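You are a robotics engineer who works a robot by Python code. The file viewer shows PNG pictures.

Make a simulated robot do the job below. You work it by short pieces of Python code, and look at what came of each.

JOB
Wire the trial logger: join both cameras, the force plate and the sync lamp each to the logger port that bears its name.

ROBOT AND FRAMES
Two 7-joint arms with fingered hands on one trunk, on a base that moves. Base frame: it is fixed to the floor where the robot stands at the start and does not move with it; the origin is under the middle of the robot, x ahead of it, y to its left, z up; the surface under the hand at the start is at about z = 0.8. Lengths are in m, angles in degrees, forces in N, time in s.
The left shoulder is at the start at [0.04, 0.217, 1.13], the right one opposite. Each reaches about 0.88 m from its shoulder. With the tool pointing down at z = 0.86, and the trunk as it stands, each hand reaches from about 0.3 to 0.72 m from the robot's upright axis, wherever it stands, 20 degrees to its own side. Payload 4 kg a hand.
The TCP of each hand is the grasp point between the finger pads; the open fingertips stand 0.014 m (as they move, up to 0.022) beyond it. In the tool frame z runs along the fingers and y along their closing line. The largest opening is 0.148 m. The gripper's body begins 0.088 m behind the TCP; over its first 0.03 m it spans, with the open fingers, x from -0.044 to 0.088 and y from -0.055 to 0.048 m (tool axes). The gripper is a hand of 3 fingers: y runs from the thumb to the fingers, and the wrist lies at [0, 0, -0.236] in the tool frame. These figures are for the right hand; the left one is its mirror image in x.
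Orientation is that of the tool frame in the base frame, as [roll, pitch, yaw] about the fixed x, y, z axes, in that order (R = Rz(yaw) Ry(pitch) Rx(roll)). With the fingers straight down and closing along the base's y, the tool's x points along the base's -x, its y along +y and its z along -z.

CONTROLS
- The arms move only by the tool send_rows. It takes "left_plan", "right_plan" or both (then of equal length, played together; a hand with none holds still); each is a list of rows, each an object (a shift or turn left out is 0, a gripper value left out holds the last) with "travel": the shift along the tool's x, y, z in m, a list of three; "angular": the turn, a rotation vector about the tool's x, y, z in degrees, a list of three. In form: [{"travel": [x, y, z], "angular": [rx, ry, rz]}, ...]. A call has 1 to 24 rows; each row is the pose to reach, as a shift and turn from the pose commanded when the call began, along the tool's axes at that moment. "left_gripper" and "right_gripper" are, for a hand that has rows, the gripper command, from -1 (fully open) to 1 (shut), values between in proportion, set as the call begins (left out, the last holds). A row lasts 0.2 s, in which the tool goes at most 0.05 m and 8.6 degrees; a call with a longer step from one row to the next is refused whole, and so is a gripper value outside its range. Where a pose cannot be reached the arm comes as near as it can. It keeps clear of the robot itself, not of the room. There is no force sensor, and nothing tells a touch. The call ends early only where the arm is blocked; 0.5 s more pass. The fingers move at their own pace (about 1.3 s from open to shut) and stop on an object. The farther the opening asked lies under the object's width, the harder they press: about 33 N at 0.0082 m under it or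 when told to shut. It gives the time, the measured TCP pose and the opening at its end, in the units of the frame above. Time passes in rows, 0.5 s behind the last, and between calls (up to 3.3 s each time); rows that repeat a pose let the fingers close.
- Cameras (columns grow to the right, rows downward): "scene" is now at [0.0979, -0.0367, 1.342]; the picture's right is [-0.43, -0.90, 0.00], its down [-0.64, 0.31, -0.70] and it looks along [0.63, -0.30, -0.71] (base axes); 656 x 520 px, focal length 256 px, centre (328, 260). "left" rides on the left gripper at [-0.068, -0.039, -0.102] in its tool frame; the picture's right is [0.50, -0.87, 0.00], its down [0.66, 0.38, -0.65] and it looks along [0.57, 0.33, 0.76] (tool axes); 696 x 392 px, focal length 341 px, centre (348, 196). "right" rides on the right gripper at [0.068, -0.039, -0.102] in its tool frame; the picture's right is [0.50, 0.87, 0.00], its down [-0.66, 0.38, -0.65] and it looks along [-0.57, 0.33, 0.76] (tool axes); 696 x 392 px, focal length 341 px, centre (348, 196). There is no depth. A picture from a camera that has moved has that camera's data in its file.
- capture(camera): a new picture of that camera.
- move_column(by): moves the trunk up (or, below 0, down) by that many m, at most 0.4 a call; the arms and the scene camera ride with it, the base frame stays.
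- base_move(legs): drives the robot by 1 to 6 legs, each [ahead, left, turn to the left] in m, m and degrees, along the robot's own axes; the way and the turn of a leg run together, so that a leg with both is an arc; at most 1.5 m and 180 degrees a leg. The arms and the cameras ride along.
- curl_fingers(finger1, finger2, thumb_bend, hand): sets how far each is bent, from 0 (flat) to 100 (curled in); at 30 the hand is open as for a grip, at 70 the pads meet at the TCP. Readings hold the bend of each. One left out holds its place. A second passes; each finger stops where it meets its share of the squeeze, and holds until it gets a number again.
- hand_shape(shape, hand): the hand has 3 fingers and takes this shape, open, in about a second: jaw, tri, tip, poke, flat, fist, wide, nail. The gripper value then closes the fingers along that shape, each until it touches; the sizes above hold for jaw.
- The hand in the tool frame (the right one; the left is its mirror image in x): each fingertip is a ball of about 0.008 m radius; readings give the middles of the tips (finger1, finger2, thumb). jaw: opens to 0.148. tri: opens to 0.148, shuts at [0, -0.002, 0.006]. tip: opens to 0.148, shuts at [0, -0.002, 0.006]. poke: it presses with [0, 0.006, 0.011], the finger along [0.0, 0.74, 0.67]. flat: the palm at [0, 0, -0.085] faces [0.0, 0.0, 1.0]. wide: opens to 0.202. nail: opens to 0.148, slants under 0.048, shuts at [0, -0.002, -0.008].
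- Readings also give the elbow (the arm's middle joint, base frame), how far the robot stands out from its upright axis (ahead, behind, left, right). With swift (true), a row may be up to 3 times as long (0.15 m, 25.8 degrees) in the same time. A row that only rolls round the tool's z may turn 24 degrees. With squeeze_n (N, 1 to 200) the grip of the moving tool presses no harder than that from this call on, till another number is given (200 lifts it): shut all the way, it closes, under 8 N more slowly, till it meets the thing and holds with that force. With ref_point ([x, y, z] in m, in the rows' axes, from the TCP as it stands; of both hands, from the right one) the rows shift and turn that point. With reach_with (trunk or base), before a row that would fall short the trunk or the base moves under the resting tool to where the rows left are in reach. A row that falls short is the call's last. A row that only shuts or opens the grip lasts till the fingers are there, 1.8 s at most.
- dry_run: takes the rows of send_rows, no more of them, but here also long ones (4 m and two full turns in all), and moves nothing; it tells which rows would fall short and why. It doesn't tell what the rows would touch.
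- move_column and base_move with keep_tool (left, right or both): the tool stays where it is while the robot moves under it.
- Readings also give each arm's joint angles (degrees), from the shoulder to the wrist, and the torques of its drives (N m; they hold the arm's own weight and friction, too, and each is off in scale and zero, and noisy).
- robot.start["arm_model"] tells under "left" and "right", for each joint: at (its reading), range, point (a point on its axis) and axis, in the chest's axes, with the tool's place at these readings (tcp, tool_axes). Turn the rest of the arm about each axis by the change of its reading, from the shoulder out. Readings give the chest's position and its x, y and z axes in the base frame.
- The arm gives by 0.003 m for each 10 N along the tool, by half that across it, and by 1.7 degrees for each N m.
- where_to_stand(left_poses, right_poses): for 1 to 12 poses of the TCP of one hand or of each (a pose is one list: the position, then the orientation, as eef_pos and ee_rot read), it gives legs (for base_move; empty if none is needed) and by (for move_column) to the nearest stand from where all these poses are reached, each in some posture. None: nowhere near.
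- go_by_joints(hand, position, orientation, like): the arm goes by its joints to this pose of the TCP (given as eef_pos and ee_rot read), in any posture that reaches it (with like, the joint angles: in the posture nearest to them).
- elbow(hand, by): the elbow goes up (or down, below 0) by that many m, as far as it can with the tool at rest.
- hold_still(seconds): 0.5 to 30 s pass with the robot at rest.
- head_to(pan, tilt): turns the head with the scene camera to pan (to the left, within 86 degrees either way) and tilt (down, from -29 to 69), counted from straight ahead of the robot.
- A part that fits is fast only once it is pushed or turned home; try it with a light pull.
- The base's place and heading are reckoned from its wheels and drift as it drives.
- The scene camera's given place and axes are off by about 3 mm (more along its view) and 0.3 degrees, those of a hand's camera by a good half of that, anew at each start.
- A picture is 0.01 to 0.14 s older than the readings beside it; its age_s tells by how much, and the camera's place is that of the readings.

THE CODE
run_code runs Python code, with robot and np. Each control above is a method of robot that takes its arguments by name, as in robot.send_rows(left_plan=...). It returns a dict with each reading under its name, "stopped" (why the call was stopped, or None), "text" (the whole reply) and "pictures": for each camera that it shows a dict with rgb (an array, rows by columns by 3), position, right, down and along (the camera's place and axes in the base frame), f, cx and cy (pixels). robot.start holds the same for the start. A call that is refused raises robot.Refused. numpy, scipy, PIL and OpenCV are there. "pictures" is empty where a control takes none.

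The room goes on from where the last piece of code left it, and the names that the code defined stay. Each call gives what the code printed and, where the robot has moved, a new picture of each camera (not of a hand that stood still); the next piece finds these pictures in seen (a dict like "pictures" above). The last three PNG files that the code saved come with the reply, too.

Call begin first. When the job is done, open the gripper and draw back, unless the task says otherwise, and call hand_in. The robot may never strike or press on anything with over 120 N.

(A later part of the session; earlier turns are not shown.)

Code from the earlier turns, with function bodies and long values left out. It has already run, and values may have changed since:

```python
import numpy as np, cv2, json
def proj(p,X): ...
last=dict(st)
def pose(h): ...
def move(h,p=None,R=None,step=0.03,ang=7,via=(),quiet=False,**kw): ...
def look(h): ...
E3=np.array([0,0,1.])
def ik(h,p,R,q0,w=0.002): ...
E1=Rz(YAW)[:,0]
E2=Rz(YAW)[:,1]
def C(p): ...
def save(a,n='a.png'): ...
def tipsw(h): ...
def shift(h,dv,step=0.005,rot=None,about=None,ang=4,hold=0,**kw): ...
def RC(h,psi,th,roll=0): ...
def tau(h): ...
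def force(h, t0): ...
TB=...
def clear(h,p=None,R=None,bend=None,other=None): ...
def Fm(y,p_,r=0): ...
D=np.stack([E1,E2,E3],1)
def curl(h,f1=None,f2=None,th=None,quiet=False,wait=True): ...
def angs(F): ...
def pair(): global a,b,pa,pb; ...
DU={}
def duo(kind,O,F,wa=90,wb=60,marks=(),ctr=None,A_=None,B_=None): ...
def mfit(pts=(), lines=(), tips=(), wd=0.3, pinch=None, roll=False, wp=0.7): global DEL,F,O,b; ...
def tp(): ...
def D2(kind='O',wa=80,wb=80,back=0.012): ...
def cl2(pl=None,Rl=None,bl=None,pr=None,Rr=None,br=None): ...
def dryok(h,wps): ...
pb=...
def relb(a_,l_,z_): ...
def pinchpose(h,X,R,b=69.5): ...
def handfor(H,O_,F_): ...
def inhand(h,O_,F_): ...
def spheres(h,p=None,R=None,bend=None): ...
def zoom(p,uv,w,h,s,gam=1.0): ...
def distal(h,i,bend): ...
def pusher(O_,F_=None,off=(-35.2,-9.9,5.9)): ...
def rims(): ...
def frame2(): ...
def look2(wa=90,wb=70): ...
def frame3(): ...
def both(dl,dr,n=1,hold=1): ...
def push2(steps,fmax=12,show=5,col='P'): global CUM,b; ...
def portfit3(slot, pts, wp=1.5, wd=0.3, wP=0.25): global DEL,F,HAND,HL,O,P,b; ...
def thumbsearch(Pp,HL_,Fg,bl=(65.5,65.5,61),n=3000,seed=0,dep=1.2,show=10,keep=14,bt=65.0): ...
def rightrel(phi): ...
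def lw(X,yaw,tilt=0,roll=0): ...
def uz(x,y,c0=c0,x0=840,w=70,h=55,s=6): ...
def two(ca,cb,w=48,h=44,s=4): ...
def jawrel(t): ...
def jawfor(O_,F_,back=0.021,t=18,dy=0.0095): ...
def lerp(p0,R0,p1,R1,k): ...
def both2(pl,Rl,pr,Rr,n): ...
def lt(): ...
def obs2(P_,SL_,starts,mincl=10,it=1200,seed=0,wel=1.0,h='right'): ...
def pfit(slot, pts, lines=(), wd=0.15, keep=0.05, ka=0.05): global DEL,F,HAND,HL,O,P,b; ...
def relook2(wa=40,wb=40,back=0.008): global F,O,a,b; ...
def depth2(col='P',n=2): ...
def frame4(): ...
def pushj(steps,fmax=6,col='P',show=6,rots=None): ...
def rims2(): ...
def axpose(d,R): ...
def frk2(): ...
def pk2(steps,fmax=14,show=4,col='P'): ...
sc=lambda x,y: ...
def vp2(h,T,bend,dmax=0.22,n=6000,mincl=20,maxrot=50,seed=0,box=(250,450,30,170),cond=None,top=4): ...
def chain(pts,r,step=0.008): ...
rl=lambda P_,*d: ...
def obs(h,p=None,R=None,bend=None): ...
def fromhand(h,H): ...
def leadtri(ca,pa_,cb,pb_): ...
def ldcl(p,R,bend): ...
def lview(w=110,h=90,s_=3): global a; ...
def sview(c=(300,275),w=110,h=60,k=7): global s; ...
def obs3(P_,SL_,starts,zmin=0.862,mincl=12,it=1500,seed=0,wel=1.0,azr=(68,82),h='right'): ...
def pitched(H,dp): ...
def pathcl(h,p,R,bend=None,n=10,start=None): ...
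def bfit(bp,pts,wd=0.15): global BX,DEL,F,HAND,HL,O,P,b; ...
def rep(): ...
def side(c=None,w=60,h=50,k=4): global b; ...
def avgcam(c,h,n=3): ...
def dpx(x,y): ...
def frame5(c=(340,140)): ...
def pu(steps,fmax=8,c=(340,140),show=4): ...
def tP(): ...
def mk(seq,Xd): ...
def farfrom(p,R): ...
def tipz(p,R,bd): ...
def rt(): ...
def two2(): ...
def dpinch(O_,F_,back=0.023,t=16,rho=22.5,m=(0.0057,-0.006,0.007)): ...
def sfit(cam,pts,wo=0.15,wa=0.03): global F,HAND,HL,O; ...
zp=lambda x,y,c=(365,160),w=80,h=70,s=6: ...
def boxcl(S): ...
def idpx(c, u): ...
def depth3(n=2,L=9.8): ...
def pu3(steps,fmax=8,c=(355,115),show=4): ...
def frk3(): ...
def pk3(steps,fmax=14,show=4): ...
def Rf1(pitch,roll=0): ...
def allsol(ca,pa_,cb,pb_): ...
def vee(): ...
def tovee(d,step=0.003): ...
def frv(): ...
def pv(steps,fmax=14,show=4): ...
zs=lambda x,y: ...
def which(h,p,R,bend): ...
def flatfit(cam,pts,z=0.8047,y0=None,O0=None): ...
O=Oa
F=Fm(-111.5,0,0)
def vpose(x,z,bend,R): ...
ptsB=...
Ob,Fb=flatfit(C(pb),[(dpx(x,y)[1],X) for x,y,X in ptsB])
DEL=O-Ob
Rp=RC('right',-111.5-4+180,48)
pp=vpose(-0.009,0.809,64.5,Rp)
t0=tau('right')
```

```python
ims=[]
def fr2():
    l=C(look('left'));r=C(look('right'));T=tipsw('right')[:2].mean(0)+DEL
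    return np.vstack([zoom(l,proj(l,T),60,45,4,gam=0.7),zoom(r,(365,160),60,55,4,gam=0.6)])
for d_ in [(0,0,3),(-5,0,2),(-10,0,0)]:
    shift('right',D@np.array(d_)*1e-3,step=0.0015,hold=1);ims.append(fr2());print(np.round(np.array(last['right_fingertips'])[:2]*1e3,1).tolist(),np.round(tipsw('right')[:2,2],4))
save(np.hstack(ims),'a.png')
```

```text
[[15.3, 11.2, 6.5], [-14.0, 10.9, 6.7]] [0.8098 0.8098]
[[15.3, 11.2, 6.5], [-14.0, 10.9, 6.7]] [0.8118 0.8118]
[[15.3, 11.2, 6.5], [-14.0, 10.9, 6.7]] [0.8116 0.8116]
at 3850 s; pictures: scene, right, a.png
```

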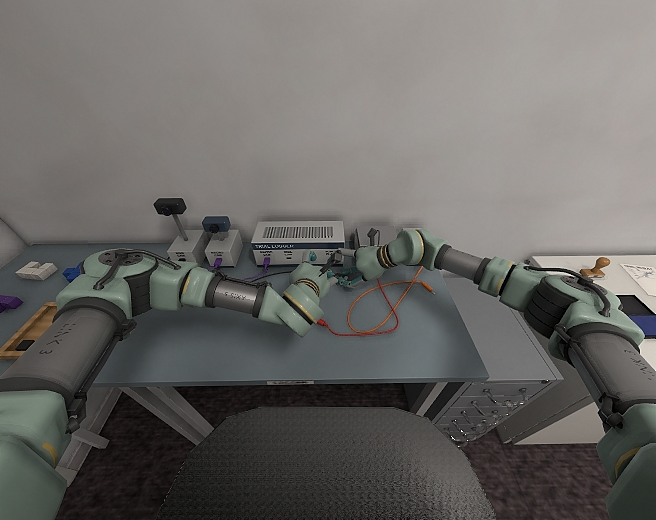

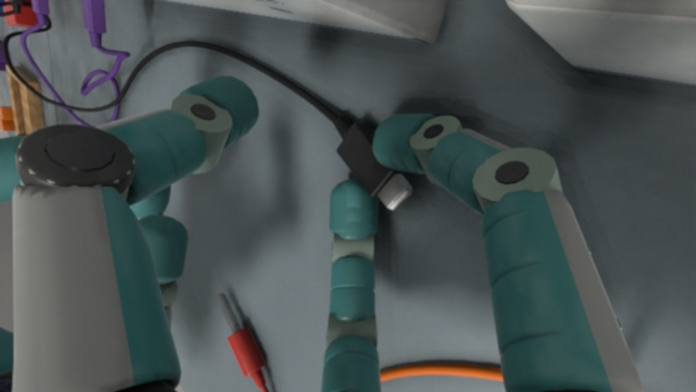

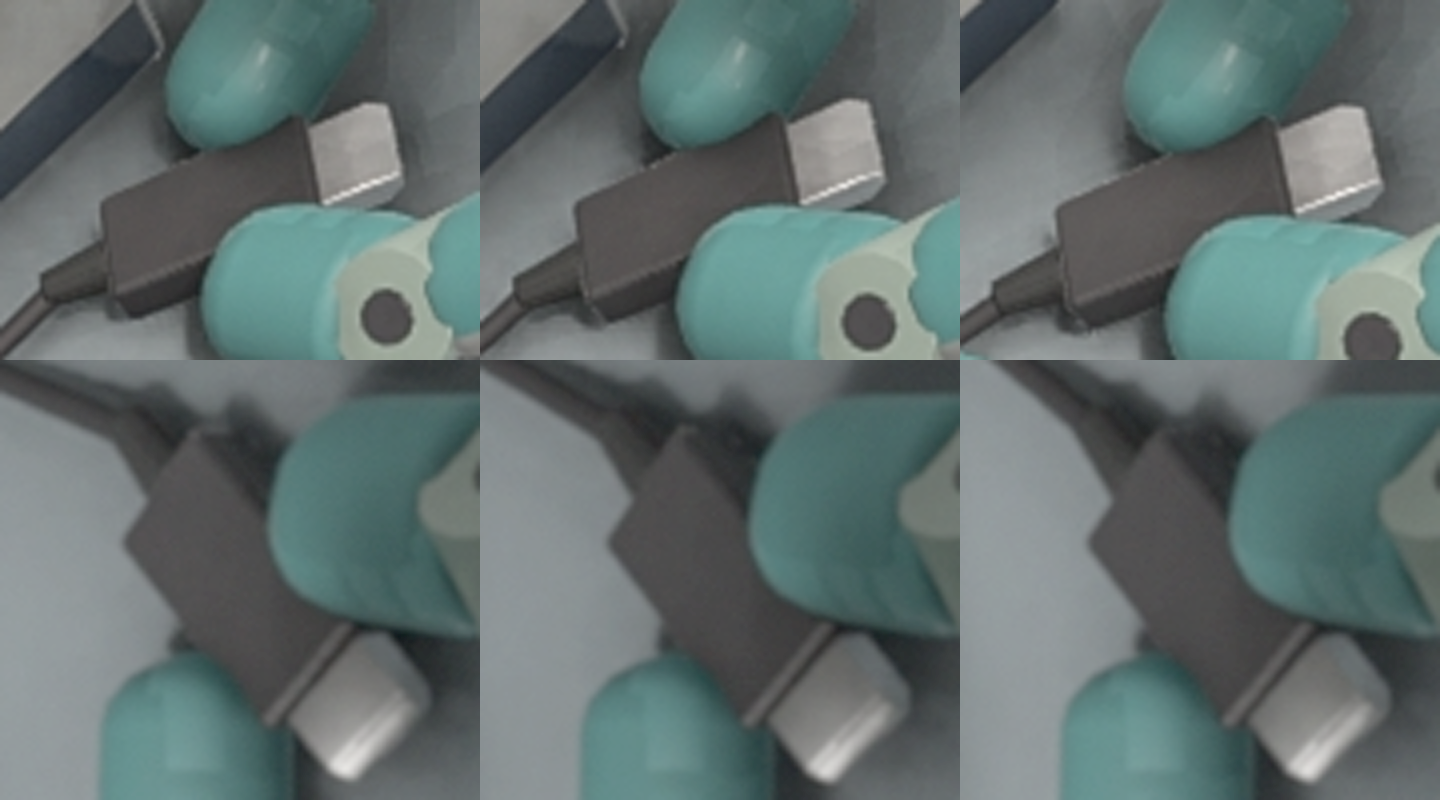

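```python
Rrel=Fm(-111.5,0,0).T@RC('right',-111.5+180,48)
def rpose(O_,F_,x=-0.0035):
    R_=F_@Rrel;return pinchpose('right',O_+F_@np.array([x,0,0.003]),R_,64.7),R_
qL=np.array([66,50,-95,125,-8,-45,-155.]);qR=np.array(last['right_joint angles'])
for X in [relb(0.53,0.0,0.89),relb(0.56,0.03,0.90)]:
  for yw,ro in [(-75,0),(-60,0),(-45,0),(-60,-25),(-60,-45),(-45,-30),(-75,-45)]:
    F_=Fm(yw,0,ro);pr_,Rr_=rpose(X,F_);pl_,Rl_=dpinch(X,F_,back=0.0245,t=18,rho=26)
    ql,el,ml=ik('left',pl_,Rl_,qL);qr,er,mr=ik('right',pr_,Rr_,qR)
    best=max((cl2(pl_,Rl_,(f1,64,64),pr_,Rr_,(65,65,th))[0],f1,th) for f1 in (20,30,43,52,58) for th in (20,48,58,63))
    print(np.round(X,2),yw,ro,'L',np.round(ql),round(el,3),round(ml),'R',np.round(qr),round(er,3),round(mr),best,{k:v for k,v in clear('right',pr_,Rr_,(65,65,58)).items() if k!='other'})
```

```text
[ 0.52 -0.27  0.89] -75 0 L [  44.   41.  -54.  103.  -90.   43. -172.] 0.013 0 R [ 76.  26. -79.  78. -83.  78. -87.] 0.0 49 (np.float64(-2.9), 20, 63) {'desk': 81, 'L1': 102}
[ 0.52 -0.27  0.89] -60 0 L [  94.   41. -131.  117.  -47.  -30. -151.] 0.0 16 R [  79.   19.  -83.   62.  -82.   95. -112.] 0.0 42 (np.float64(-3.0), 20, 63) {'desk': 81, 'L1': 97}
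[ 0.52 -0.27  0.89] -45 0 L [  95.   34. -136.  127.  -14.  -61. -157.] 0.0 11 R [  83.    9.  -91.   43.  -85.  115. -141.] 0.0 31 (np.float64(-3.1), 20, 63) {'desk': 81, 'L1': 86}
[ 0.52 -0.27  0.89] -60 -25 L [  55.   47.  -75.  109.  -91.   17. -125.] 0.0 35 R [  82.   -5.  -98.   12.  -96.  143. -144.] 0.048 10 (np.float64(-3.1), 20, 63) {'desk': 72, 'L1': 51}
[ 0.52 -0.27  0.89] -60 -45 L [  38.   40.  -50.  103.  -85.   39. -132.] 0.0 40 R [  81.   -6. -107.   11. -101.  160. -144.] 0.476 4 (np.float64(-3.1), 20, 63) {'desk': 62, 'L1': 3}
[ 0.52 -0.27  0.89] -45 -30 L [  84.   44. -121.  120.  -30.  -35. -139.] 0.0 24 R [  84.   -9. -113.   11. -103.  160. -166.] 0.41 4 (np.float64(-3.2), 20, 63) {'desk': 69, 'L1': 44}
[ 0.52 -0.27  0.89] -75 -45 L [  41.   31.  -40.   86.  -84.   71. -158.] 0.0 14 R [  80.   -3. -100.   11.  -88.  144. -122.] 0.177 9 (np.float64(-2.9), 20, 63) {'desk': 62, 'L1': 2}
[ 0.56 -0.25  0.9 ] -75 0 L [  46.   42.  -51.  101.  -90.   47. -172.] 0.177 0 R [ 78.  19. -80.  67. -82.  81. -91.] 0.0 42 (np.float64(-2.9), 20, 63) {'desk': 91, 'L1': 75}
[ 0.56 -0.25  0.9 ] -60 0 L [  91.   46. -123.  111.  -63.  -17. -143.] 0.0 24 R [  82.   10.  -85.   47.  -82.  101. -120.] 0.0 33 (np.float64(-3.0), 20, 63) {'desk': 91, 'L1': 69}
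[ 0.56 -0.25  0.9 ] -45 0 L [  98.   39. -136.  122.  -21.  -50. -157.] 0.0 11 R [  84.   -7.  -93.   12.  -94.  132. -162.] 0.07 10 (np.float64(-3.1), 20, 63) {'desk': 91, 'L1': 68}
[ 0.56 -0.25  0.9 ] -60 -25 L [  45.   45.  -55.  103.  -87.   35. -142.] 0.0 30 R [  84.   -7. -102.   11.  -87.  137. -138.] 0.317 9 (np.float64(-3.1), 20, 63) {'desk': 82, 'L1': 54}
[ 0.56 -0.25  0.9 ] -60 -45 L [  38.   38.  -41.   96.  -84.   50. -140.] 0.0 32 R [  83.   -8. -106.   11.  -93.  151. -134.] 0.75 9 (np.float64(-3.1), 20, 63) {'desk': 72, 'L1': 8}
[ 0.56 -0.25  0.9 ] -45 -30 L [  85.   47. -118.  115.  -40.  -25. -133.] 0.0 29 R [  85.  -10. -109.   11.  -99.  152. -157.] 0.697 9 (np.float64(-3.2), 20, 63) {'desk': 79, 'L1': 43}
[ 0.56 -0.25  0.9 ] -75 -45 L [  44.   31.  -38.   77.  -84.   79. -164.] 0.0 8 R [  81.   -5.  -99.   11.  -82.  137. -115.] 0.433 9 (np.float64(-2.9), 20, 63) {'desk': 72, 'L1': 8}
at 3850 s; pictures: none, as the robot has not moved
```

```python
T=tipsw('right')[:2].mean(0)
shift('right',D@np.array((-25,5,0))*1e-3,step=0.003,rot=[0,0,10],about=T,ang=2)
t0=tau('right')
for k in range(6):
    shift('right',-E3*0.0012,step=0.0012,hold=1);f_=force('right',t0);print(np.round(tipsw('right')[:2,2],4),np.round(f_,1))
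    if f_[2]>2.2: break
curl('right',63.3,63.3,None)
shift('right',E3*0.001,step=0.001)
pair();F=Fm(-103,0,0);O=tipsw('right')[:2].mean(0)+DEL+F[:,0]*0.011;O[2]=0.8047
duo('U',O,F,wa=96,wb=80,marks=list(tipsw('right')+DEL),ctr=O-F[:,0]*0.008+E3*0.004);tp()
```

```text
[0.8094 0.8093] [-0.3 -0.5 -0.6]
[0.8087 0.8086] [-0.3 -0.9  1.4]
[0.8077 0.8082] [-0.6 -0.5  2.5]
bend [63.0, 63.0, 50.0] tips [[17.0, 12.1, 7.2], [-17.2, 11.3, 6.7], [0.5, -44.6, 6.3]]
right tips [[-10.3, 16.9, 5.2], [-11.7, -16.9, 5.1], [-48.3, 1.9, 47.8]] 
left tips [[-88.3, -10.8, 95.2], [-94.9, -31.2, 54.4], [-53.6, -20.5, 67.5]]
at 3857 s; pictures: scene, right, a.png
```

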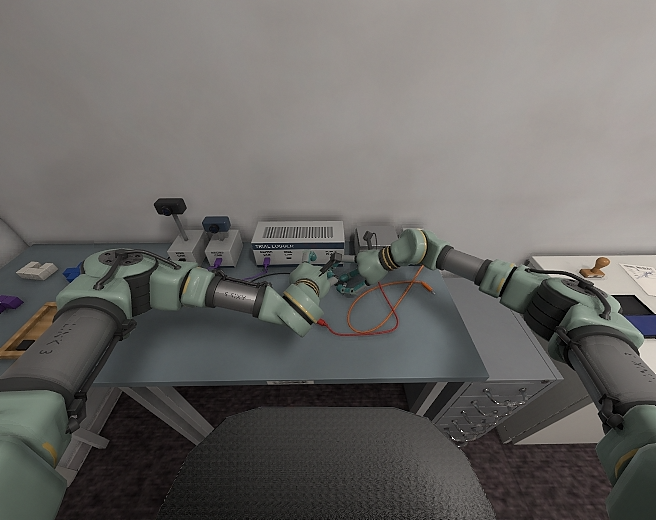

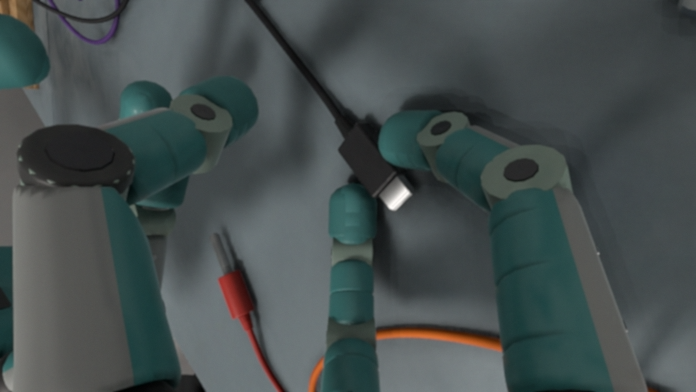

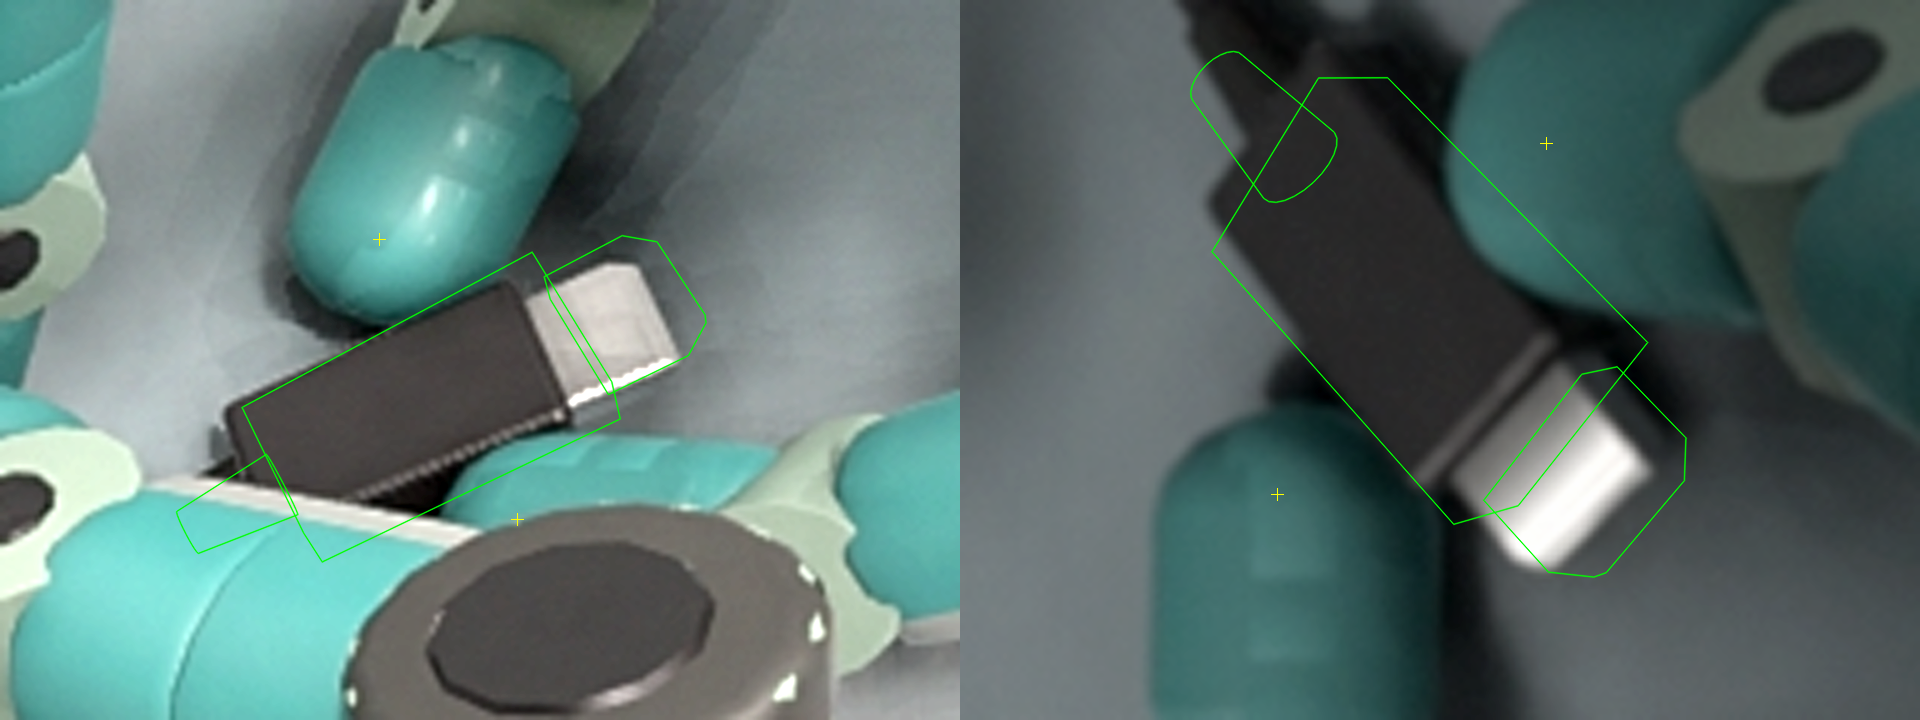

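```python
ptsB=[(1207,207,(-28,-7.5,3.6)),(1320,45,(-28,7.5,3.6)),(1420,483,(0,-7.5,3.6)),(1555,335,(0,7.5,3.6)),(1535,575,(9.8,-6,2.25)),(1655,470,(9.8,6,2.25))]
Ob,Fb=flatfit(C(pb),[(dpx(x,y)[1],X) for x,y,X in ptsB])
O=Ob+DEL;F=Fb;tp()
T=(tipsw('right')[:2].mean(0)+DEL-O)@F
dyaw=angs(F)[0]-angs(pose('right')[1]@Rrel.T)[0];print(T,dyaw)
shift('right',F[:,0]*(-0.0025-T[0])-F[:,1]*T[1],step=0.002,rot=[0,0,dyaw],about=tipsw('right')[:2].mean(0),ang=2)
t0=tau('right')
for k in range(4):
    shift('right',-E3*0.001,step=0.001,hold=1);f_=force('right',t0);print(np.round(tipsw('right')[:2,2],4),np.round(f_,1))
    if f_[2]>2.2: break
pair();duo('U',O,F,wa=96,wb=80,marks=list(tipsw('right')+DEL),ctr=O-F[:,0]*0.008+E3*0.004);tp()
```

```text
res [-0.5 -1.5 -1.2 -0.2  1.4  0.6  0.6  0.9  0.5  0.8 -1.  -0.7] O [ 0.6024 -0.3372] yaw -107.3
right tips [[-8.9, 16.6, 5.2], [-7.7, -17.2, 5.1], [-45.6, -1.3, 47.8]] 
left tips [[-84.5, -16.9, 95.2], [-89.6, -37.7, 54.4], [-49.2, -23.9, 67.5]]
[-0.0083 -0.0003  0.0052] -1.7162125248484443
[0.8078 0.8089] [-1.  -0.6  1.6]
[0.8084 0.8082] [ 0.2 -0.7  2.9]
right tips [[-5.7, 17.0, 4.0], [-6.8, -13.8, 4.3], [-42.6, 1.6, 45.8]] 
left tips [[-84.8, -17.0, 95.2], [-89.9, -37.8, 54.4], [-49.5, -24.1, 67.5]]
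at 3861 s; pictures: scene, right, a.png
```

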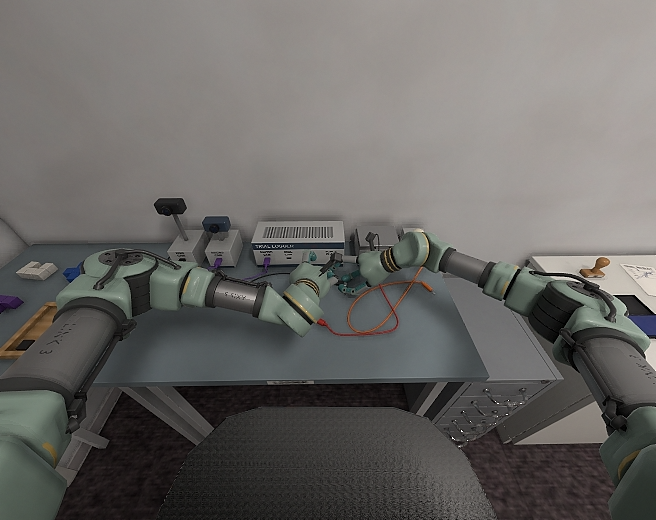

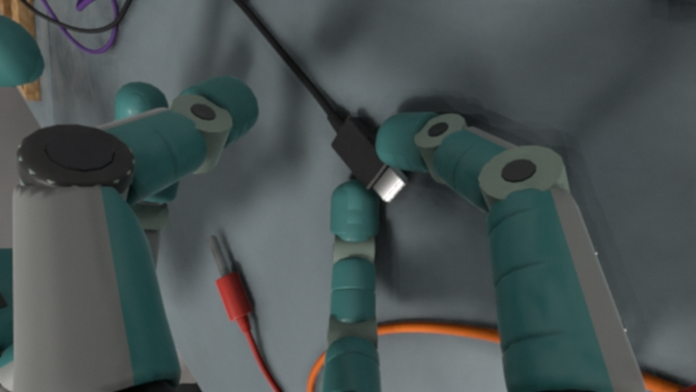

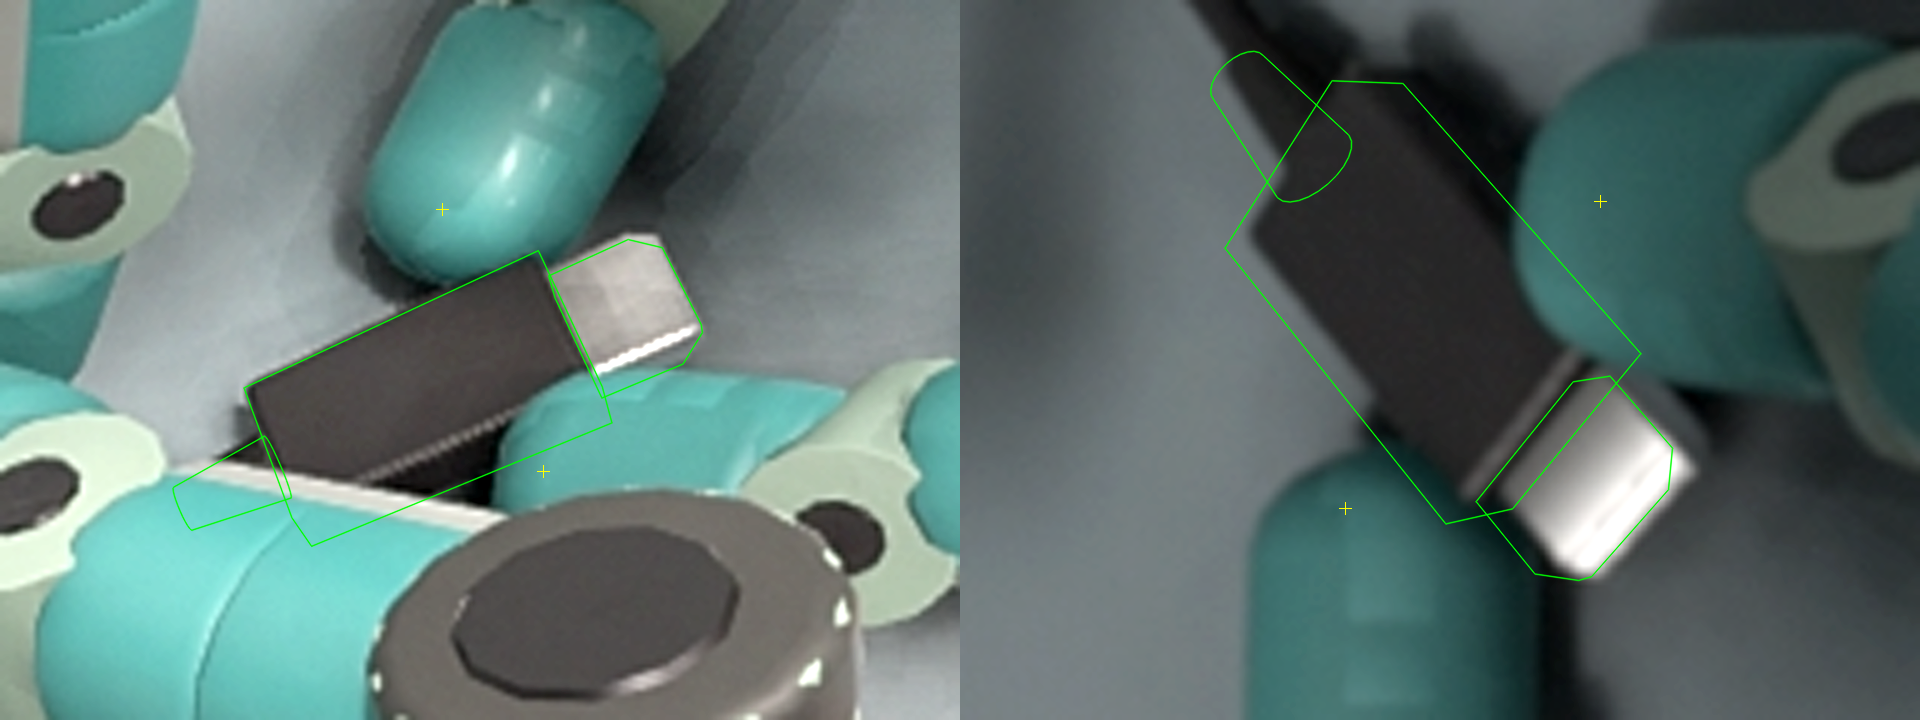

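```python
shift('right',E3*0.0022,step=0.0022)
shift('right',F[:,0]*0.002-F[:,1]*0.0008,step=0.002)
t0=tau('right')
for k in range(5):
    shift('right',-E3*0.001,step=0.001,hold=1);f_=force('right',t0);print(np.round(tipsw('right')[:2,2],4),np.round(f_,1))
    if f_[2]>2.2: break
tp()
curl('right',65.2,65.2,None);curl('right',66.8,66.8,None);tp()
shift('right',E3*0.005,step=0.0015,hold=1)
pair();O=O+E3*0.004;duo('U',O,F,wa=96,wb=80,marks=list(tipsw('right')+DEL),ctr=O-F[:,0]*0.008+E3*0.004);tp()
```

```text
[0.8098 0.8087] [ 0.7  1.2 -0.2]
[0.81   0.8094] [0.7 1.8 1.1]
[0.8077 0.8086] [-0.4 -0.8 -0.9]
[0.8087 0.8086] [-0.4  1.5  3.2]
right tips [[-1.7, 15.8, 4.0], [-2.4, -13.5, 3.9], [-38.3, 0.7, 46.2]] 
left tips [[-84.7, -17.4, 95.6], [-89.8, -38.0, 54.6], [-49.4, -24.3, 67.9]]
bend [64.0, 64.0, 50.0] tips [[15.7, 9.7, 6.5], [-17.2, 8.5, 5.9], [0.5, -44.6, 6.3]]
bend [65.0, 65.0, 50.0] tips [[14.0, 8.3, 5.8], [-13.6, 9.2, 6.1], [0.5, -44.6, 6.3]]
right tips [[-2.3, 14.5, 5.2], [-2.0, -13.0, 4.2], [-37.9, 0.8, 44.4]] 
left tips [[-84.5, -16.9, 95.2], [-89.6, -37.7, 54.4], [-49.2, -24.0, 67.5]]
right tips [[-1.7, 14.9, 1.5], [-2.4, -14.0, 0.6], [-38.8, 0.6, 42.6]] 
left tips [[-84.5, -16.7, 91.0], [-89.7, -37.4, 50.2], [-49.2, -23.9, 63.3]]
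at 3873 s; pictures: scene, a.png
```

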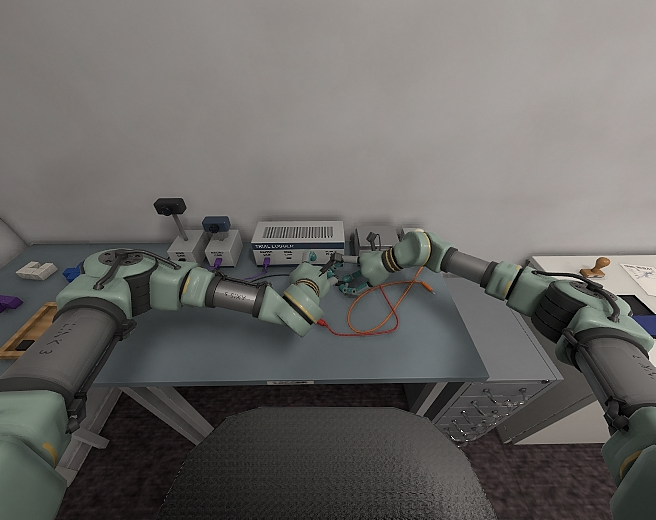

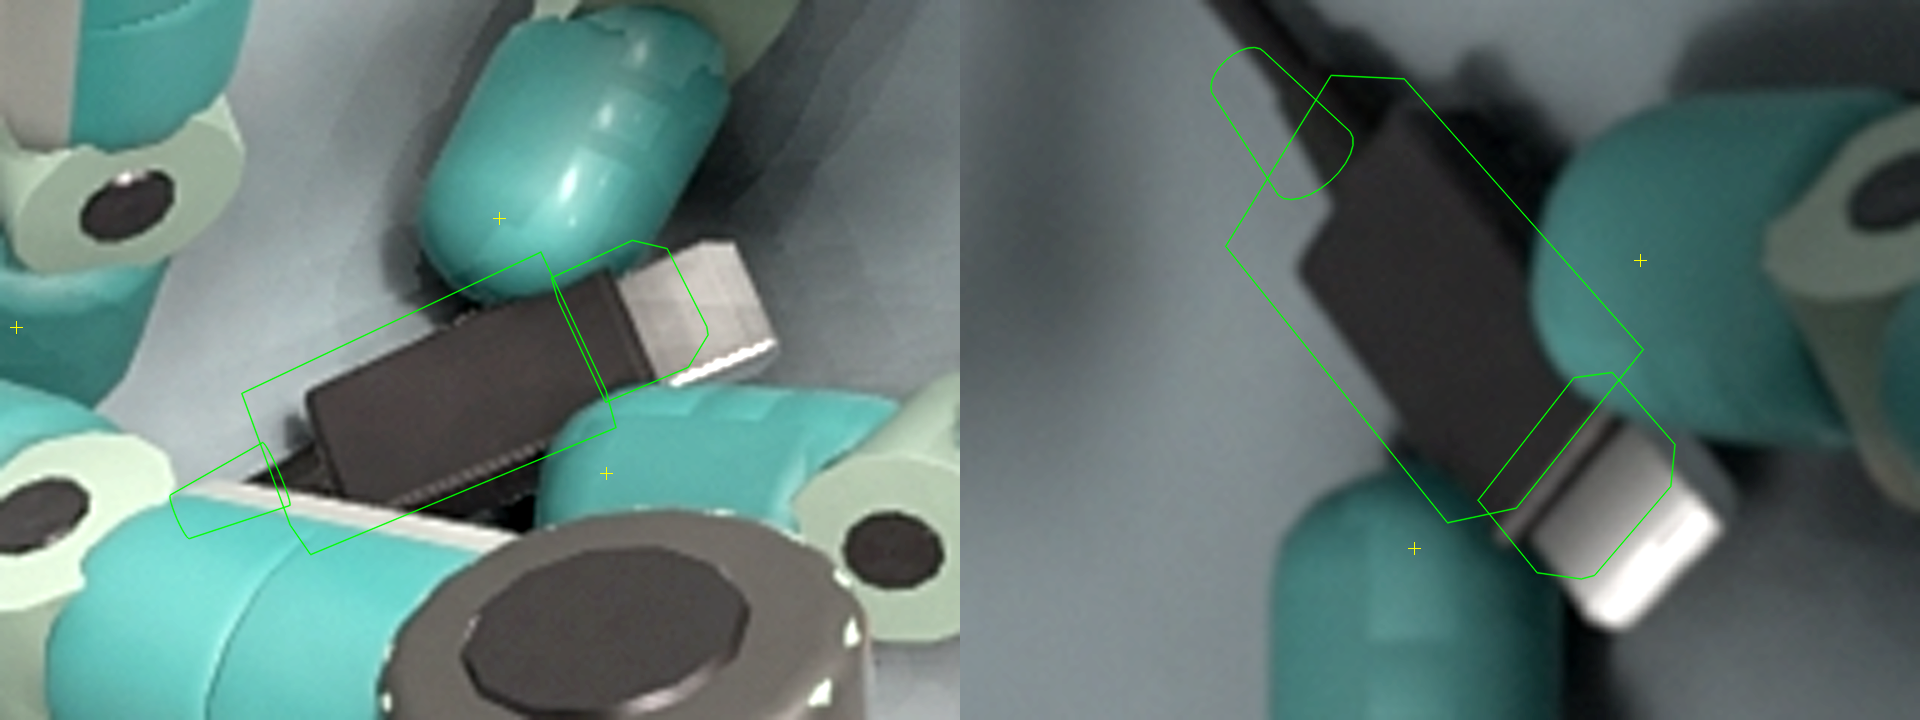

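```python
shift('right',-E3*0.001,step=0.001)
curl('right',62,62,None)
shift('right',E3*0.003,step=0.0015,hold=1)
b=C(look('right'));pb=b
ptsB=[(1300,270,(-28,-7.5,3.6)),(1410,100,(-28,7.5,3.6)),(1497,540,(0,-7.5,3.6)),(1615,632,(9.8,-6,2.25)),(1724,527,(9.8,6,2.25))]
Ob,Fb=flatfit(DU['B'],[(dpx(x,y)[1],X) for x,y,X in ptsB])
O=Ob;F=Fb;tp()
T=(tipsw('right')[:2].mean(0)+DEL-O)@F
shift('right',F[:,0]*(-0.0022-T[0])-F[:,1]*T[1],step=0.002,hold=1)
pair();duo('U',O,F,wa=96,wb=80,marks=list(tipsw('right')+DEL),ctr=O-F[:,0]*0.008+E3*0.004);tp()
```

```text
bend [63.0, 63.0, 50.0] tips [[17.0, 12.9, 6.6], [-15.4, 11.6, 6.1], [0.5, -44.6, 6.3]]
res [-0.7 -2.3 -1.1  1.   2.   0.6 -0.2  0.7 -0.2 -0.1] O [ 0.6005 -0.3391] yaw -110.2
right tips [[-6.0, 17.7, 5.8], [-3.7, -19.2, 5.9], [-42.7, -2.2, 48.6]] 
left tips [[-86.8, -20.5, 95.0], [-90.9, -41.5, 54.2], [-51.2, -25.9, 67.3]]
right tips [[-2.2, 22.1, 7.4], [0.6, -17.0, 6.6], [-38.5, 0.0, 49.1]] 
left tips [[-86.8, -20.5, 95.0], [-90.9, -41.5, 54.2], [-51.2, -25.9, 67.3]]
at 3879 s; pictures: scene, a.png
```

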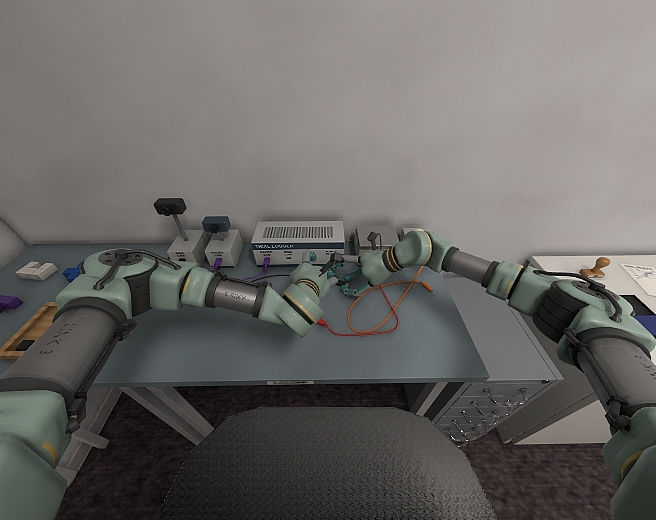

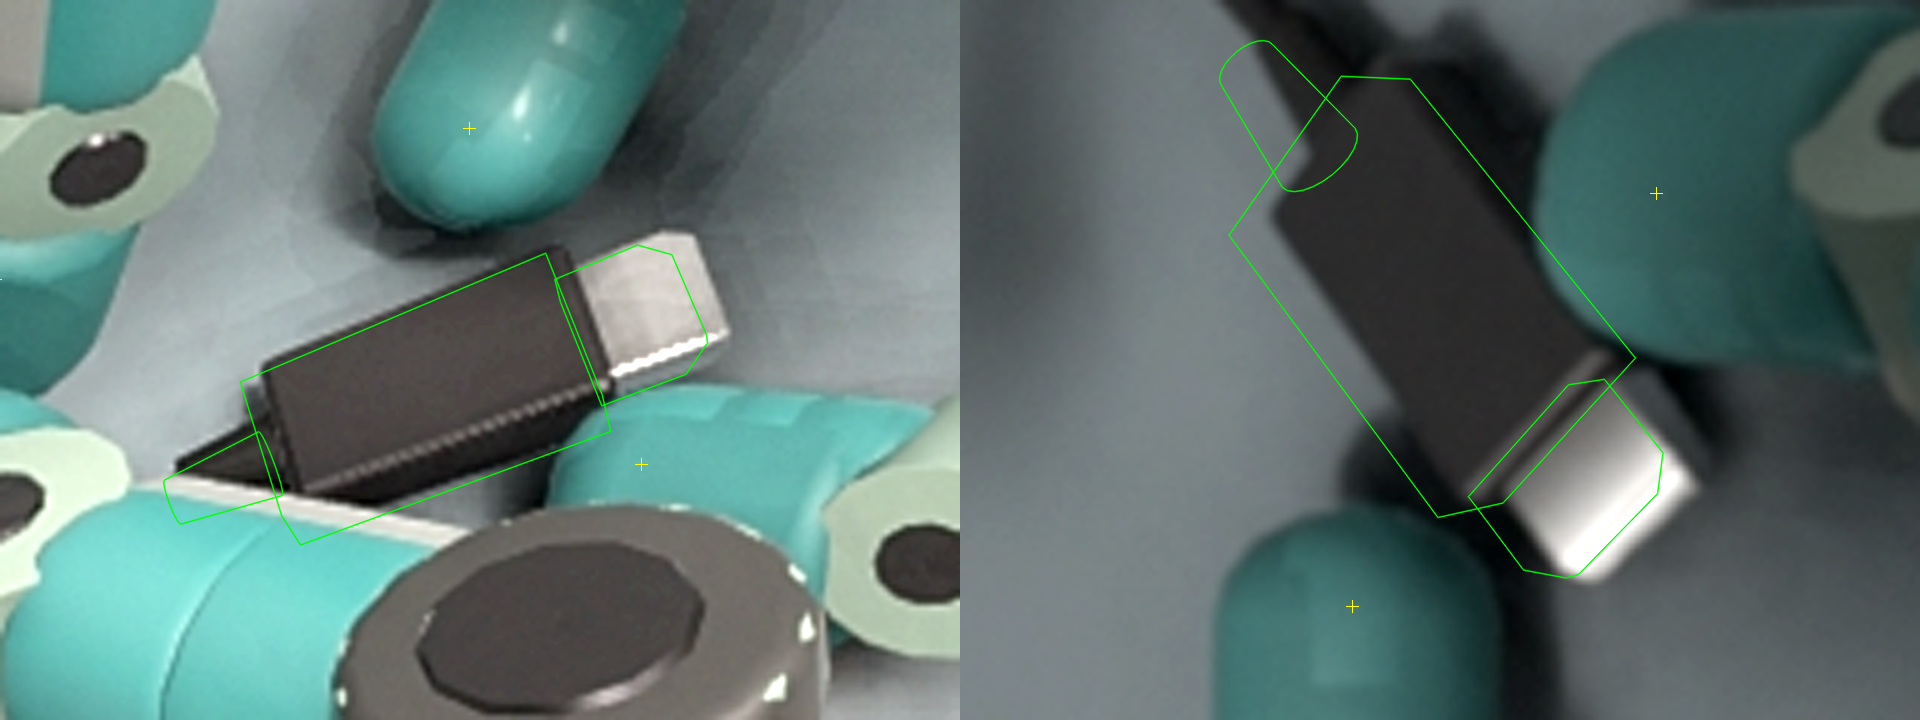

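```python
shift('right',-F[:,1]*0.001,step=0.002,rot=[0,0,-3],about=tipsw('right')[:2].mean(0),ang=2)
curl('right',63.5,63.5,None)
t0=tau('right')
for k in range(6):
    shift('right',-E3*0.001,step=0.001,hold=1);f_=force('right',t0);print(np.round(tipsw('right')[:2,2],4),np.round(f_,1))
    if f_[2]>1.8 and tipsw('right')[:2,2].mean()<0.8095: break
curl('right',65.2,65.2,None);curl('right',66.8,66.8,None);tp()
shift('right',E3*0.012,step=0.0015,hold=1)
pair();O=O+E3*(tipsw('right')[:2,2].mean()-0.8085);duo('U',O,F,wa=96,wb=80,marks=list(tipsw('right')+DEL),ctr=O-F[:,0]*0.008+E3*0.004);tp()
```

```text
bend [63.0, 63.0, 50.0] tips [[19.2, 11.1, 6.2], [-18.7, 11.5, 6.4], [0.5, -44.6, 6.3]]
[0.8109 0.8103] [-1.2 -0.6  1.3]
[0.8107 0.8101] [-0.6  0.   0.7]
[0.8093 0.8087] [-0.5 -0.3  0.9]
[0.8104 0.8085] [ 0.6  0.9 -0.2]
[0.809  0.8093] [0.2 1.1 0.4]
[0.8097 0.8098] [-0.  -0.6  5.7]
bend [66.0, 66.0, 50.0] tips [[16.4, 4.0, 6.7], [-14.6, 5.6, 6.3], [0.5, -44.6, 6.3]]
bend [65.0, 66.0, 50.0] tips [[15.0, 6.7, 6.8], [-13.8, 6.4, 5.6], [0.5, -44.6, 6.3]]
right tips [[-6.5, 15.1, 4.2], [-5.9, -13.7, 5.1], [-40.3, 0.5, 42.8]] 
left tips [[-86.8, -20.5, 95.0], [-90.9, -41.5, 54.2], [-51.2, -25.9, 67.3]]
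right tips [[-5.0, 15.4, 3.3], [-4.3, -13.4, 4.3], [-38.8, 0.8, 41.9]] 
left tips [[-86.8, -20.6, 81.2], [-90.9, -41.5, 40.4], [-51.2, -25.9, 53.5]]
at 3894 s; pictures: scene, right, a.png
```

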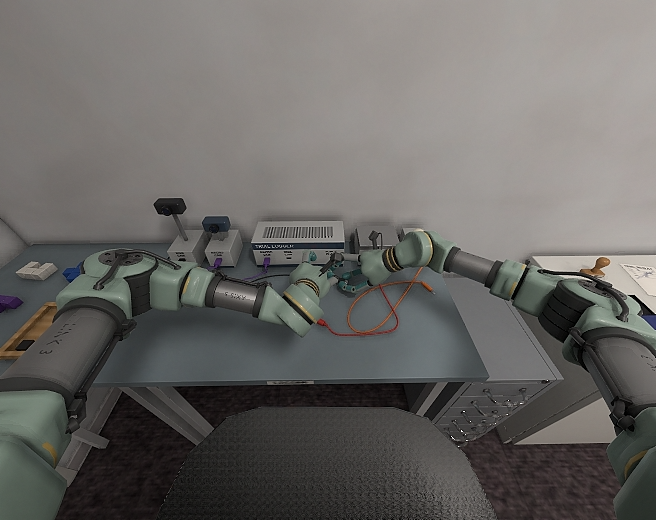

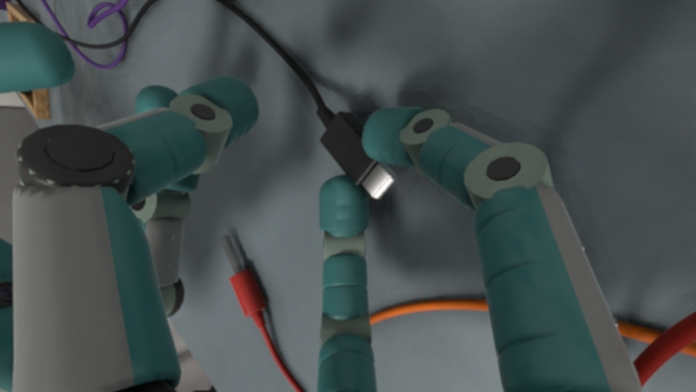

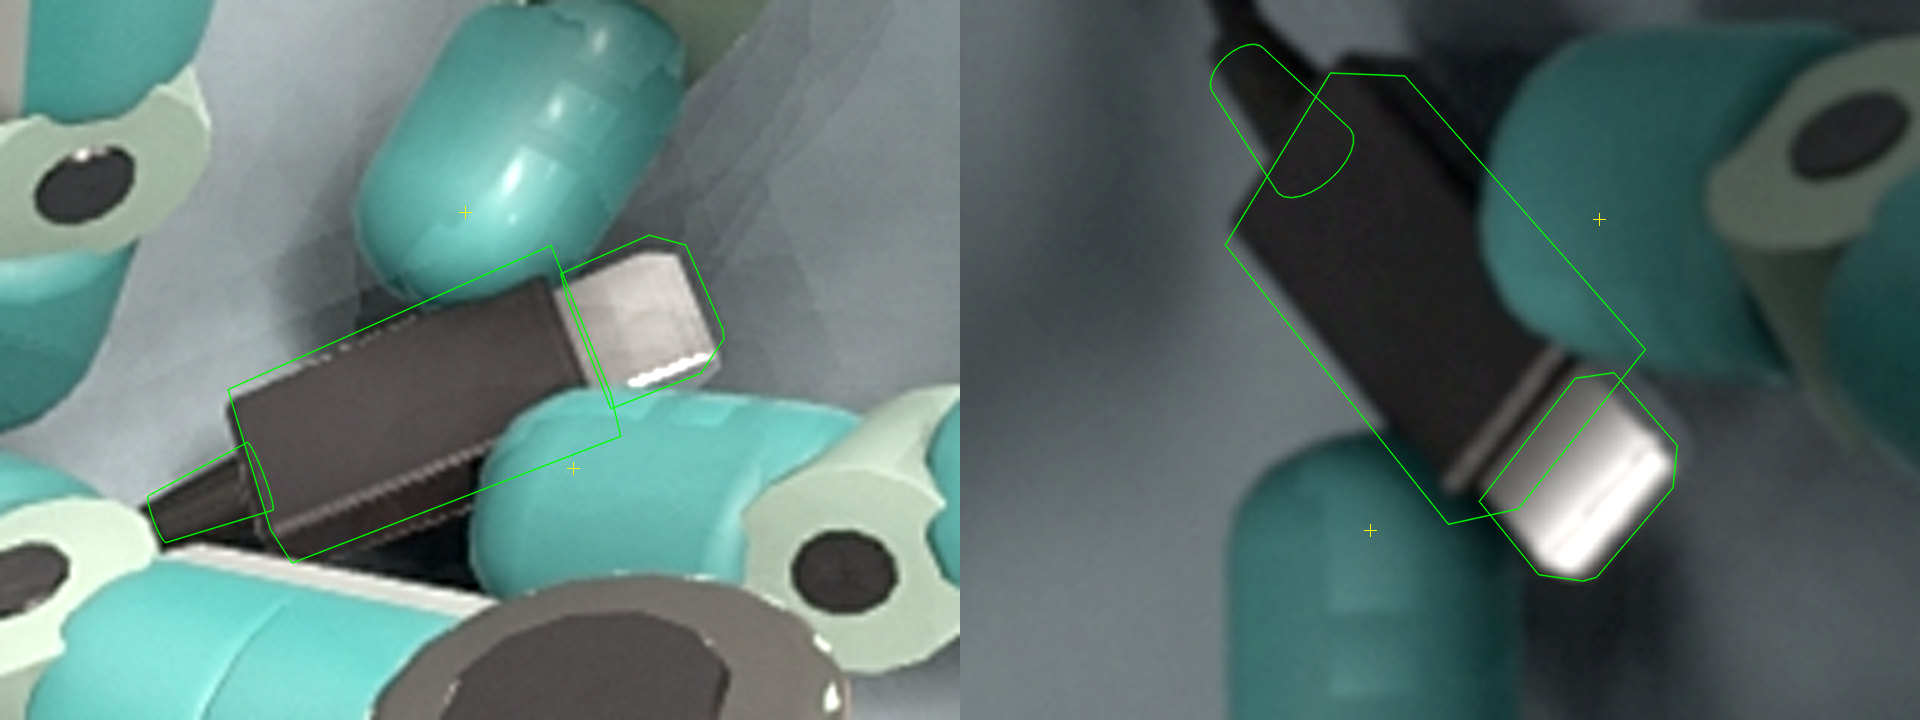

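```python
pts=[(543,279,(0,7.5,3.6)),(227,408,(-28,7.5,3.6)),(272,535,(-28,-7.5,3.6)),(150,525,(-38,0,0),0.6),(716,358,(9.8,-6,2.25)),(1229,224,(-28,-7.5,3.6)),(1342,55,(-28,7.5,3.6)),(1446,487,(0,-7.5,3.6)),(1570,580,(9.8,-6,2.25)),(1678,465,(9.8,6,2.25)),(1235,40,(-38,0,0),0.6)]
mfit(pts,tips=[(465,218,0.6)],pinch='right',roll=True,wd=0.3)
HR=inhand('right',O,F);print(O,DEL)
for X in [np.array([0.53,-0.20,0.895]),np.array([0.52,-0.22,0.895])]:
  for yw in (-68,-62,-56):
    F_=Fm(yw,0,0);pr_,Rr_=handfor(HR,X,F_);pl_,Rl_=dpinch(X,F_,back=0.0245,t=18,rho=26)
    ql,el,ml=ik('left',pl_,Rl_,np.array([90,42,-128,117,-40,-30,-150.]));qr,er,mr=ik('right',pr_,Rr_,np.array(last['right_joint angles']))
    print(X,yw,'L',np.round(ql),round(el,3),round(ml),'R',np.round(qr),round(er,3),round(mr),[(f1,th,cl2(pl_,Rl_,(f1,64,64),pr_,Rr_,(65,65,th))) for f1,th in [(20,63),(30,60),(30,66)]])
print(last['left_joint angles'])
```

```text
d [ 0.9 -1.  -3.5] dO [ 1.7  0.6 -5.6] ypr [-110.9   -1.7   -3.8] res [-0.   0.2  0.3  0.3 -1.9 -0.4  0.5  0.2  0.5 -0.3  0.2 -1.3 -0.6  0.3  1.8  1.1 -0.6  0.3 -0.4 -0.5  0.2  1.   1.   0.2  0.4]
right tips [[-3.5, 14.9, 6.3], [-2.6, -13.9, 5.4], [-38.3, -2.5, 42.7]] 
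left tips [[-87.8, -28.4, 82.5], [-90.4, -46.7, 40.3], [-51.3, -31.5, 55.6]]
[ 0.6022 -0.3384  0.8129] [ 0.0007 -0.0001 -0.0035]
[ 0.53  -0.2    0.895] -68 L [  37.   50.  -45.  108.  -88.   42. -171.] 0.0 1 R [ 79.  16. -82.  71. -83.  79. -92.] 0.0 39 [(20, 63, (np.float64(1.9), 11, 26)), (30, 60, (np.float64(-7.0), 11, 26)), (30, 66, (np.float64(-5.1), 11, 26))]
[ 0.53  -0.2    0.895] -62 L [  80.   58. -109.  114. -113.   -5. -107.] 0.0 30 R [  80.   13.  -83.   64.  -82.   86. -103.] 0.0 36 [(20, 63, (np.float64(2.0), 11, 26)), (30, 60, (np.float64(-7.0), 11, 26)), (30, 66, (np.float64(-5.1), 11, 26))]
[ 0.53  -0.2    0.895] -56 L [  93.   54. -128.  119.  -55.  -22. -151.] 0.0 19 R [  81.    9.  -84.   57.  -82.   93. -114.] 0.0 32 [(20, 63, (np.float64(2.0), 11, 26)), (30, 60, (np.float64(-6.9), 11, 26)), (30, 66, (np.float64(-5.0), 11, 26))]
[ 0.52  -0.22   0.895] -68 L [  43.   51.  -55.  111.  -89.   33. -164.] 0.0 8 R [ 78.  19. -81.  75. -84.  78. -91.] 0.0 42 [(20, 63, (np.float64(1.9), 11, 26)), (30, 60, (np.float64(-7.0), 11, 26)), (30, 66, (np.float64(-5.1), 11, 26))]
[ 0.52  -0.22   0.895] -62 L [  87.   54. -119.  116.  -71.  -12. -143.] 0.001 28 R [  79.   17.  -82.   69.  -83.   85. -101.] 0.0 40 [(20, 63, (np.float64(2.0), 11, 26)), (30, 60, (np.float64(-7.0), 11, 26)), (30, 66, (np.float64(-5.1), 11, 26))]
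[ 0.52  -0.22   0.895] -56 L [  95.   50. -132.  121.  -47.  -29. -155.] 0.0 15 R [  80.   13.  -84.   62.  -82.   92. -112.] 0.0 36 [(20, 63, (np.float64(2.0), 11, 26)), (30, 60, (np.float64(-6.9), 11, 26)), (30, 66, (np.float64(-5.0), 11, 26))]
[78.0, 21.5, -105.9, 112.8, 36.7, -100.7, -147.9]
at 3894 s; pictures: none, as the robot has not moved
```

```python
X=np.array([0.53,-0.205,0.895]);F_=Fm(-56,0,0);pr_,Rr_=handfor(HR,X,F_)
def cl3(pl,Rl,bl,pr,Rr,br):
    S=spheres('left',pl,Rl,bl);T=spheres('right',pr,Rr,br);T[:,:3]+=DEL
    d=np.linalg.norm(S[:,None,:3]-T[None,:,:3],axis=2)-S[:,None,3]-T[None,:,3]
    return round(d[:12].min()*1e3),round(d[12:36].min()*1e3),round(d[36:].min()*1e3)
for t_,rho in [(18,26),(14,26),(14,22),(18,22)]:
    pl_,Rl_=dpinch(X,F_,back=0.0245,t=t_,rho=rho)
    print(t_,rho,[(f1,th,cl3(pl_,Rl_,(f1,64,64),pr_,Rr_,(65,65,th))) for f1,th in [(20,63),(8,63),(8,58),(0,60)]])
print(TB)
```

```text
18 26 [(20, 63, (2, 4, 60)), (8, 63, (15, 4, 60)), (8, 58, (10, 4, 55)), (0, 60, (18, 4, 57))]
14 26 [(20, 63, (6, 4, 63)), (8, 63, (18, 4, 63)), (8, 58, (13, 4, 57)), (0, 60, (22, 4, 60))]
14 22 [(20, 63, (9, 3, 63)), (8, 63, (21, 3, 63)), (8, 58, (16, 3, 57)), (0, 60, (25, 3, 60))]
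18 22 [(20, 63, (6, 3, 60)), (8, 63, (18, 3, 60)), (8, 58, (13, 3, 55)), (0, 60, (21, 3, 57))]
[[  0.       0.075   -0.055    0.095   -0.03     0.112   -0.0144]
 [ 30.       0.0658  -0.0473   0.0773  -0.0157   0.0823   0.006 ]
 [ 45.       0.063   -0.045    0.064   -0.012    0.055    0.0065]
 [ 55.       0.0582  -0.0432   0.0499  -0.0105   0.036    0.0058]
 [ 66.       0.0456  -0.039    0.0315  -0.008    0.0154   0.0062]
 [ 80.       0.0362  -0.0382   0.0129  -0.0136  -0.0075  -0.0077]
 [100.       0.0313  -0.0389  -0.0031  -0.0315  -0.024   -0.043 ]]
at 3894 s; pictures: none, as the robot has not moved
```

```python
pl_,Rl_=dpinch(X,F_,back=0.0245,t=16,rho=25)
stg=(pl_-F_[:,0]*0.06+E3*0.045,Rl_)
p0,R0=pose('left');via=(p0+E3*0.07-E1*0.04+E2*0.04,R0)
print(dryok('left',[via,stg]),pathcl('left',*via),pathcl('left',*stg,start=via))
move('left',*via,step=0.02);move('left',*stg,step=0.015,ang=4)
print(last['left_elbow'])
curl('left',8,60,60)
O,F=fromhand('right',HR);y0=angs(F)[0];O0=O.copy()
t0=tau('right')
for s_,zz in [(0.15,0.85),(0.45,0.88),(0.75,0.893),(1,0.895)]:
    Xk=O0+(X-O0)*s_;Xk[2]=zz
    move('right',*handfor(HR,Xk,Fm(y0+(-56-y0)*s_,0,0)),step=0.008,ang=3);print(np.round(np.array(last['right_fingertips'])[:2]*1e3,1).tolist(),clear('right'))
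O,F=fromhand('right',HR);pair();D2('U')
```

```text
True {'desk': 43, 'L1': 58, 'other': 9} {'desk': 113, 'L1': 119, 'other': 84}
left at [ 0.5655 -0.2135  0.9483] err mm [ 0.2 -0.7 -1.1] deg [-0.   0.  -0.1] q [83.5, 29.1, -101.5, 129.0, 48.3, -112.0, -145.5]
left at [ 0.4884 -0.1232  0.9486] err mm [-1.2  2.3 -0.7] deg [0.1 0.1 0.1] q [92.8, 69.1, -118.9, 127.9, -52.3, -9.3, -162.2]
[0.2503, 0.298, 1.1244]
bend [9.0, 60.0, 60.0] tips [[-91.8, 53.0, -8.9], [22.9, 12.5, 5.8], [-0.4, -26.3, 5.5]]
right at [ 0.5912 -0.3147  0.8653] err mm [-1.3 -1.2  0.5] deg [-0.5  0.  -0.6] q [76.1, 33.0, -85.5, 84.8, -91.3, 51.5, -53.0]
[[15.0, 6.7, 6.8], [-13.8, 6.4, 5.6]] {'desk': 42, 'L1': 56, 'other': 172}
right at [ 0.5698 -0.2732  0.8957] err mm [0.2 1.  0.9] deg [ 0.2 -0.1  0.6] q [78.9, 26.9, -83.9, 77.7, -82.1, 65.6, -76.9]
[[15.0, 6.7, 6.8], [-13.8, 6.4, 5.6]] {'desk': 72, 'L1': 63, 'other': 117}
right at [ 0.5468 -0.2365  0.9053] err mm [-0.  -1.4 -2.5] deg [-0.  -0.  -0.4] q [81.3, 19.6, -85.0, 69.6, -78.5, 78.4, -95.1]
[[15.0, 6.7, 6.8], [-13.8, 6.4, 5.6]] {'desk': 82, 'L1': 81, 'other': 72}
right at [ 0.5291 -0.2007  0.911 ] err mm [1.2 2.  1.2] deg [-0.2 -0.2  0.1] q [83.5, 10.7, -87.8, 59.1, -77.5, 90.8, -112.7]
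[[15.0, 6.7, 6.8], [-13.8, 6.4, 5.6]] {'desk': 88, 'L1': 97, 'other': 32}
at 3911 s; pictures: scene, right, left, a.png
```

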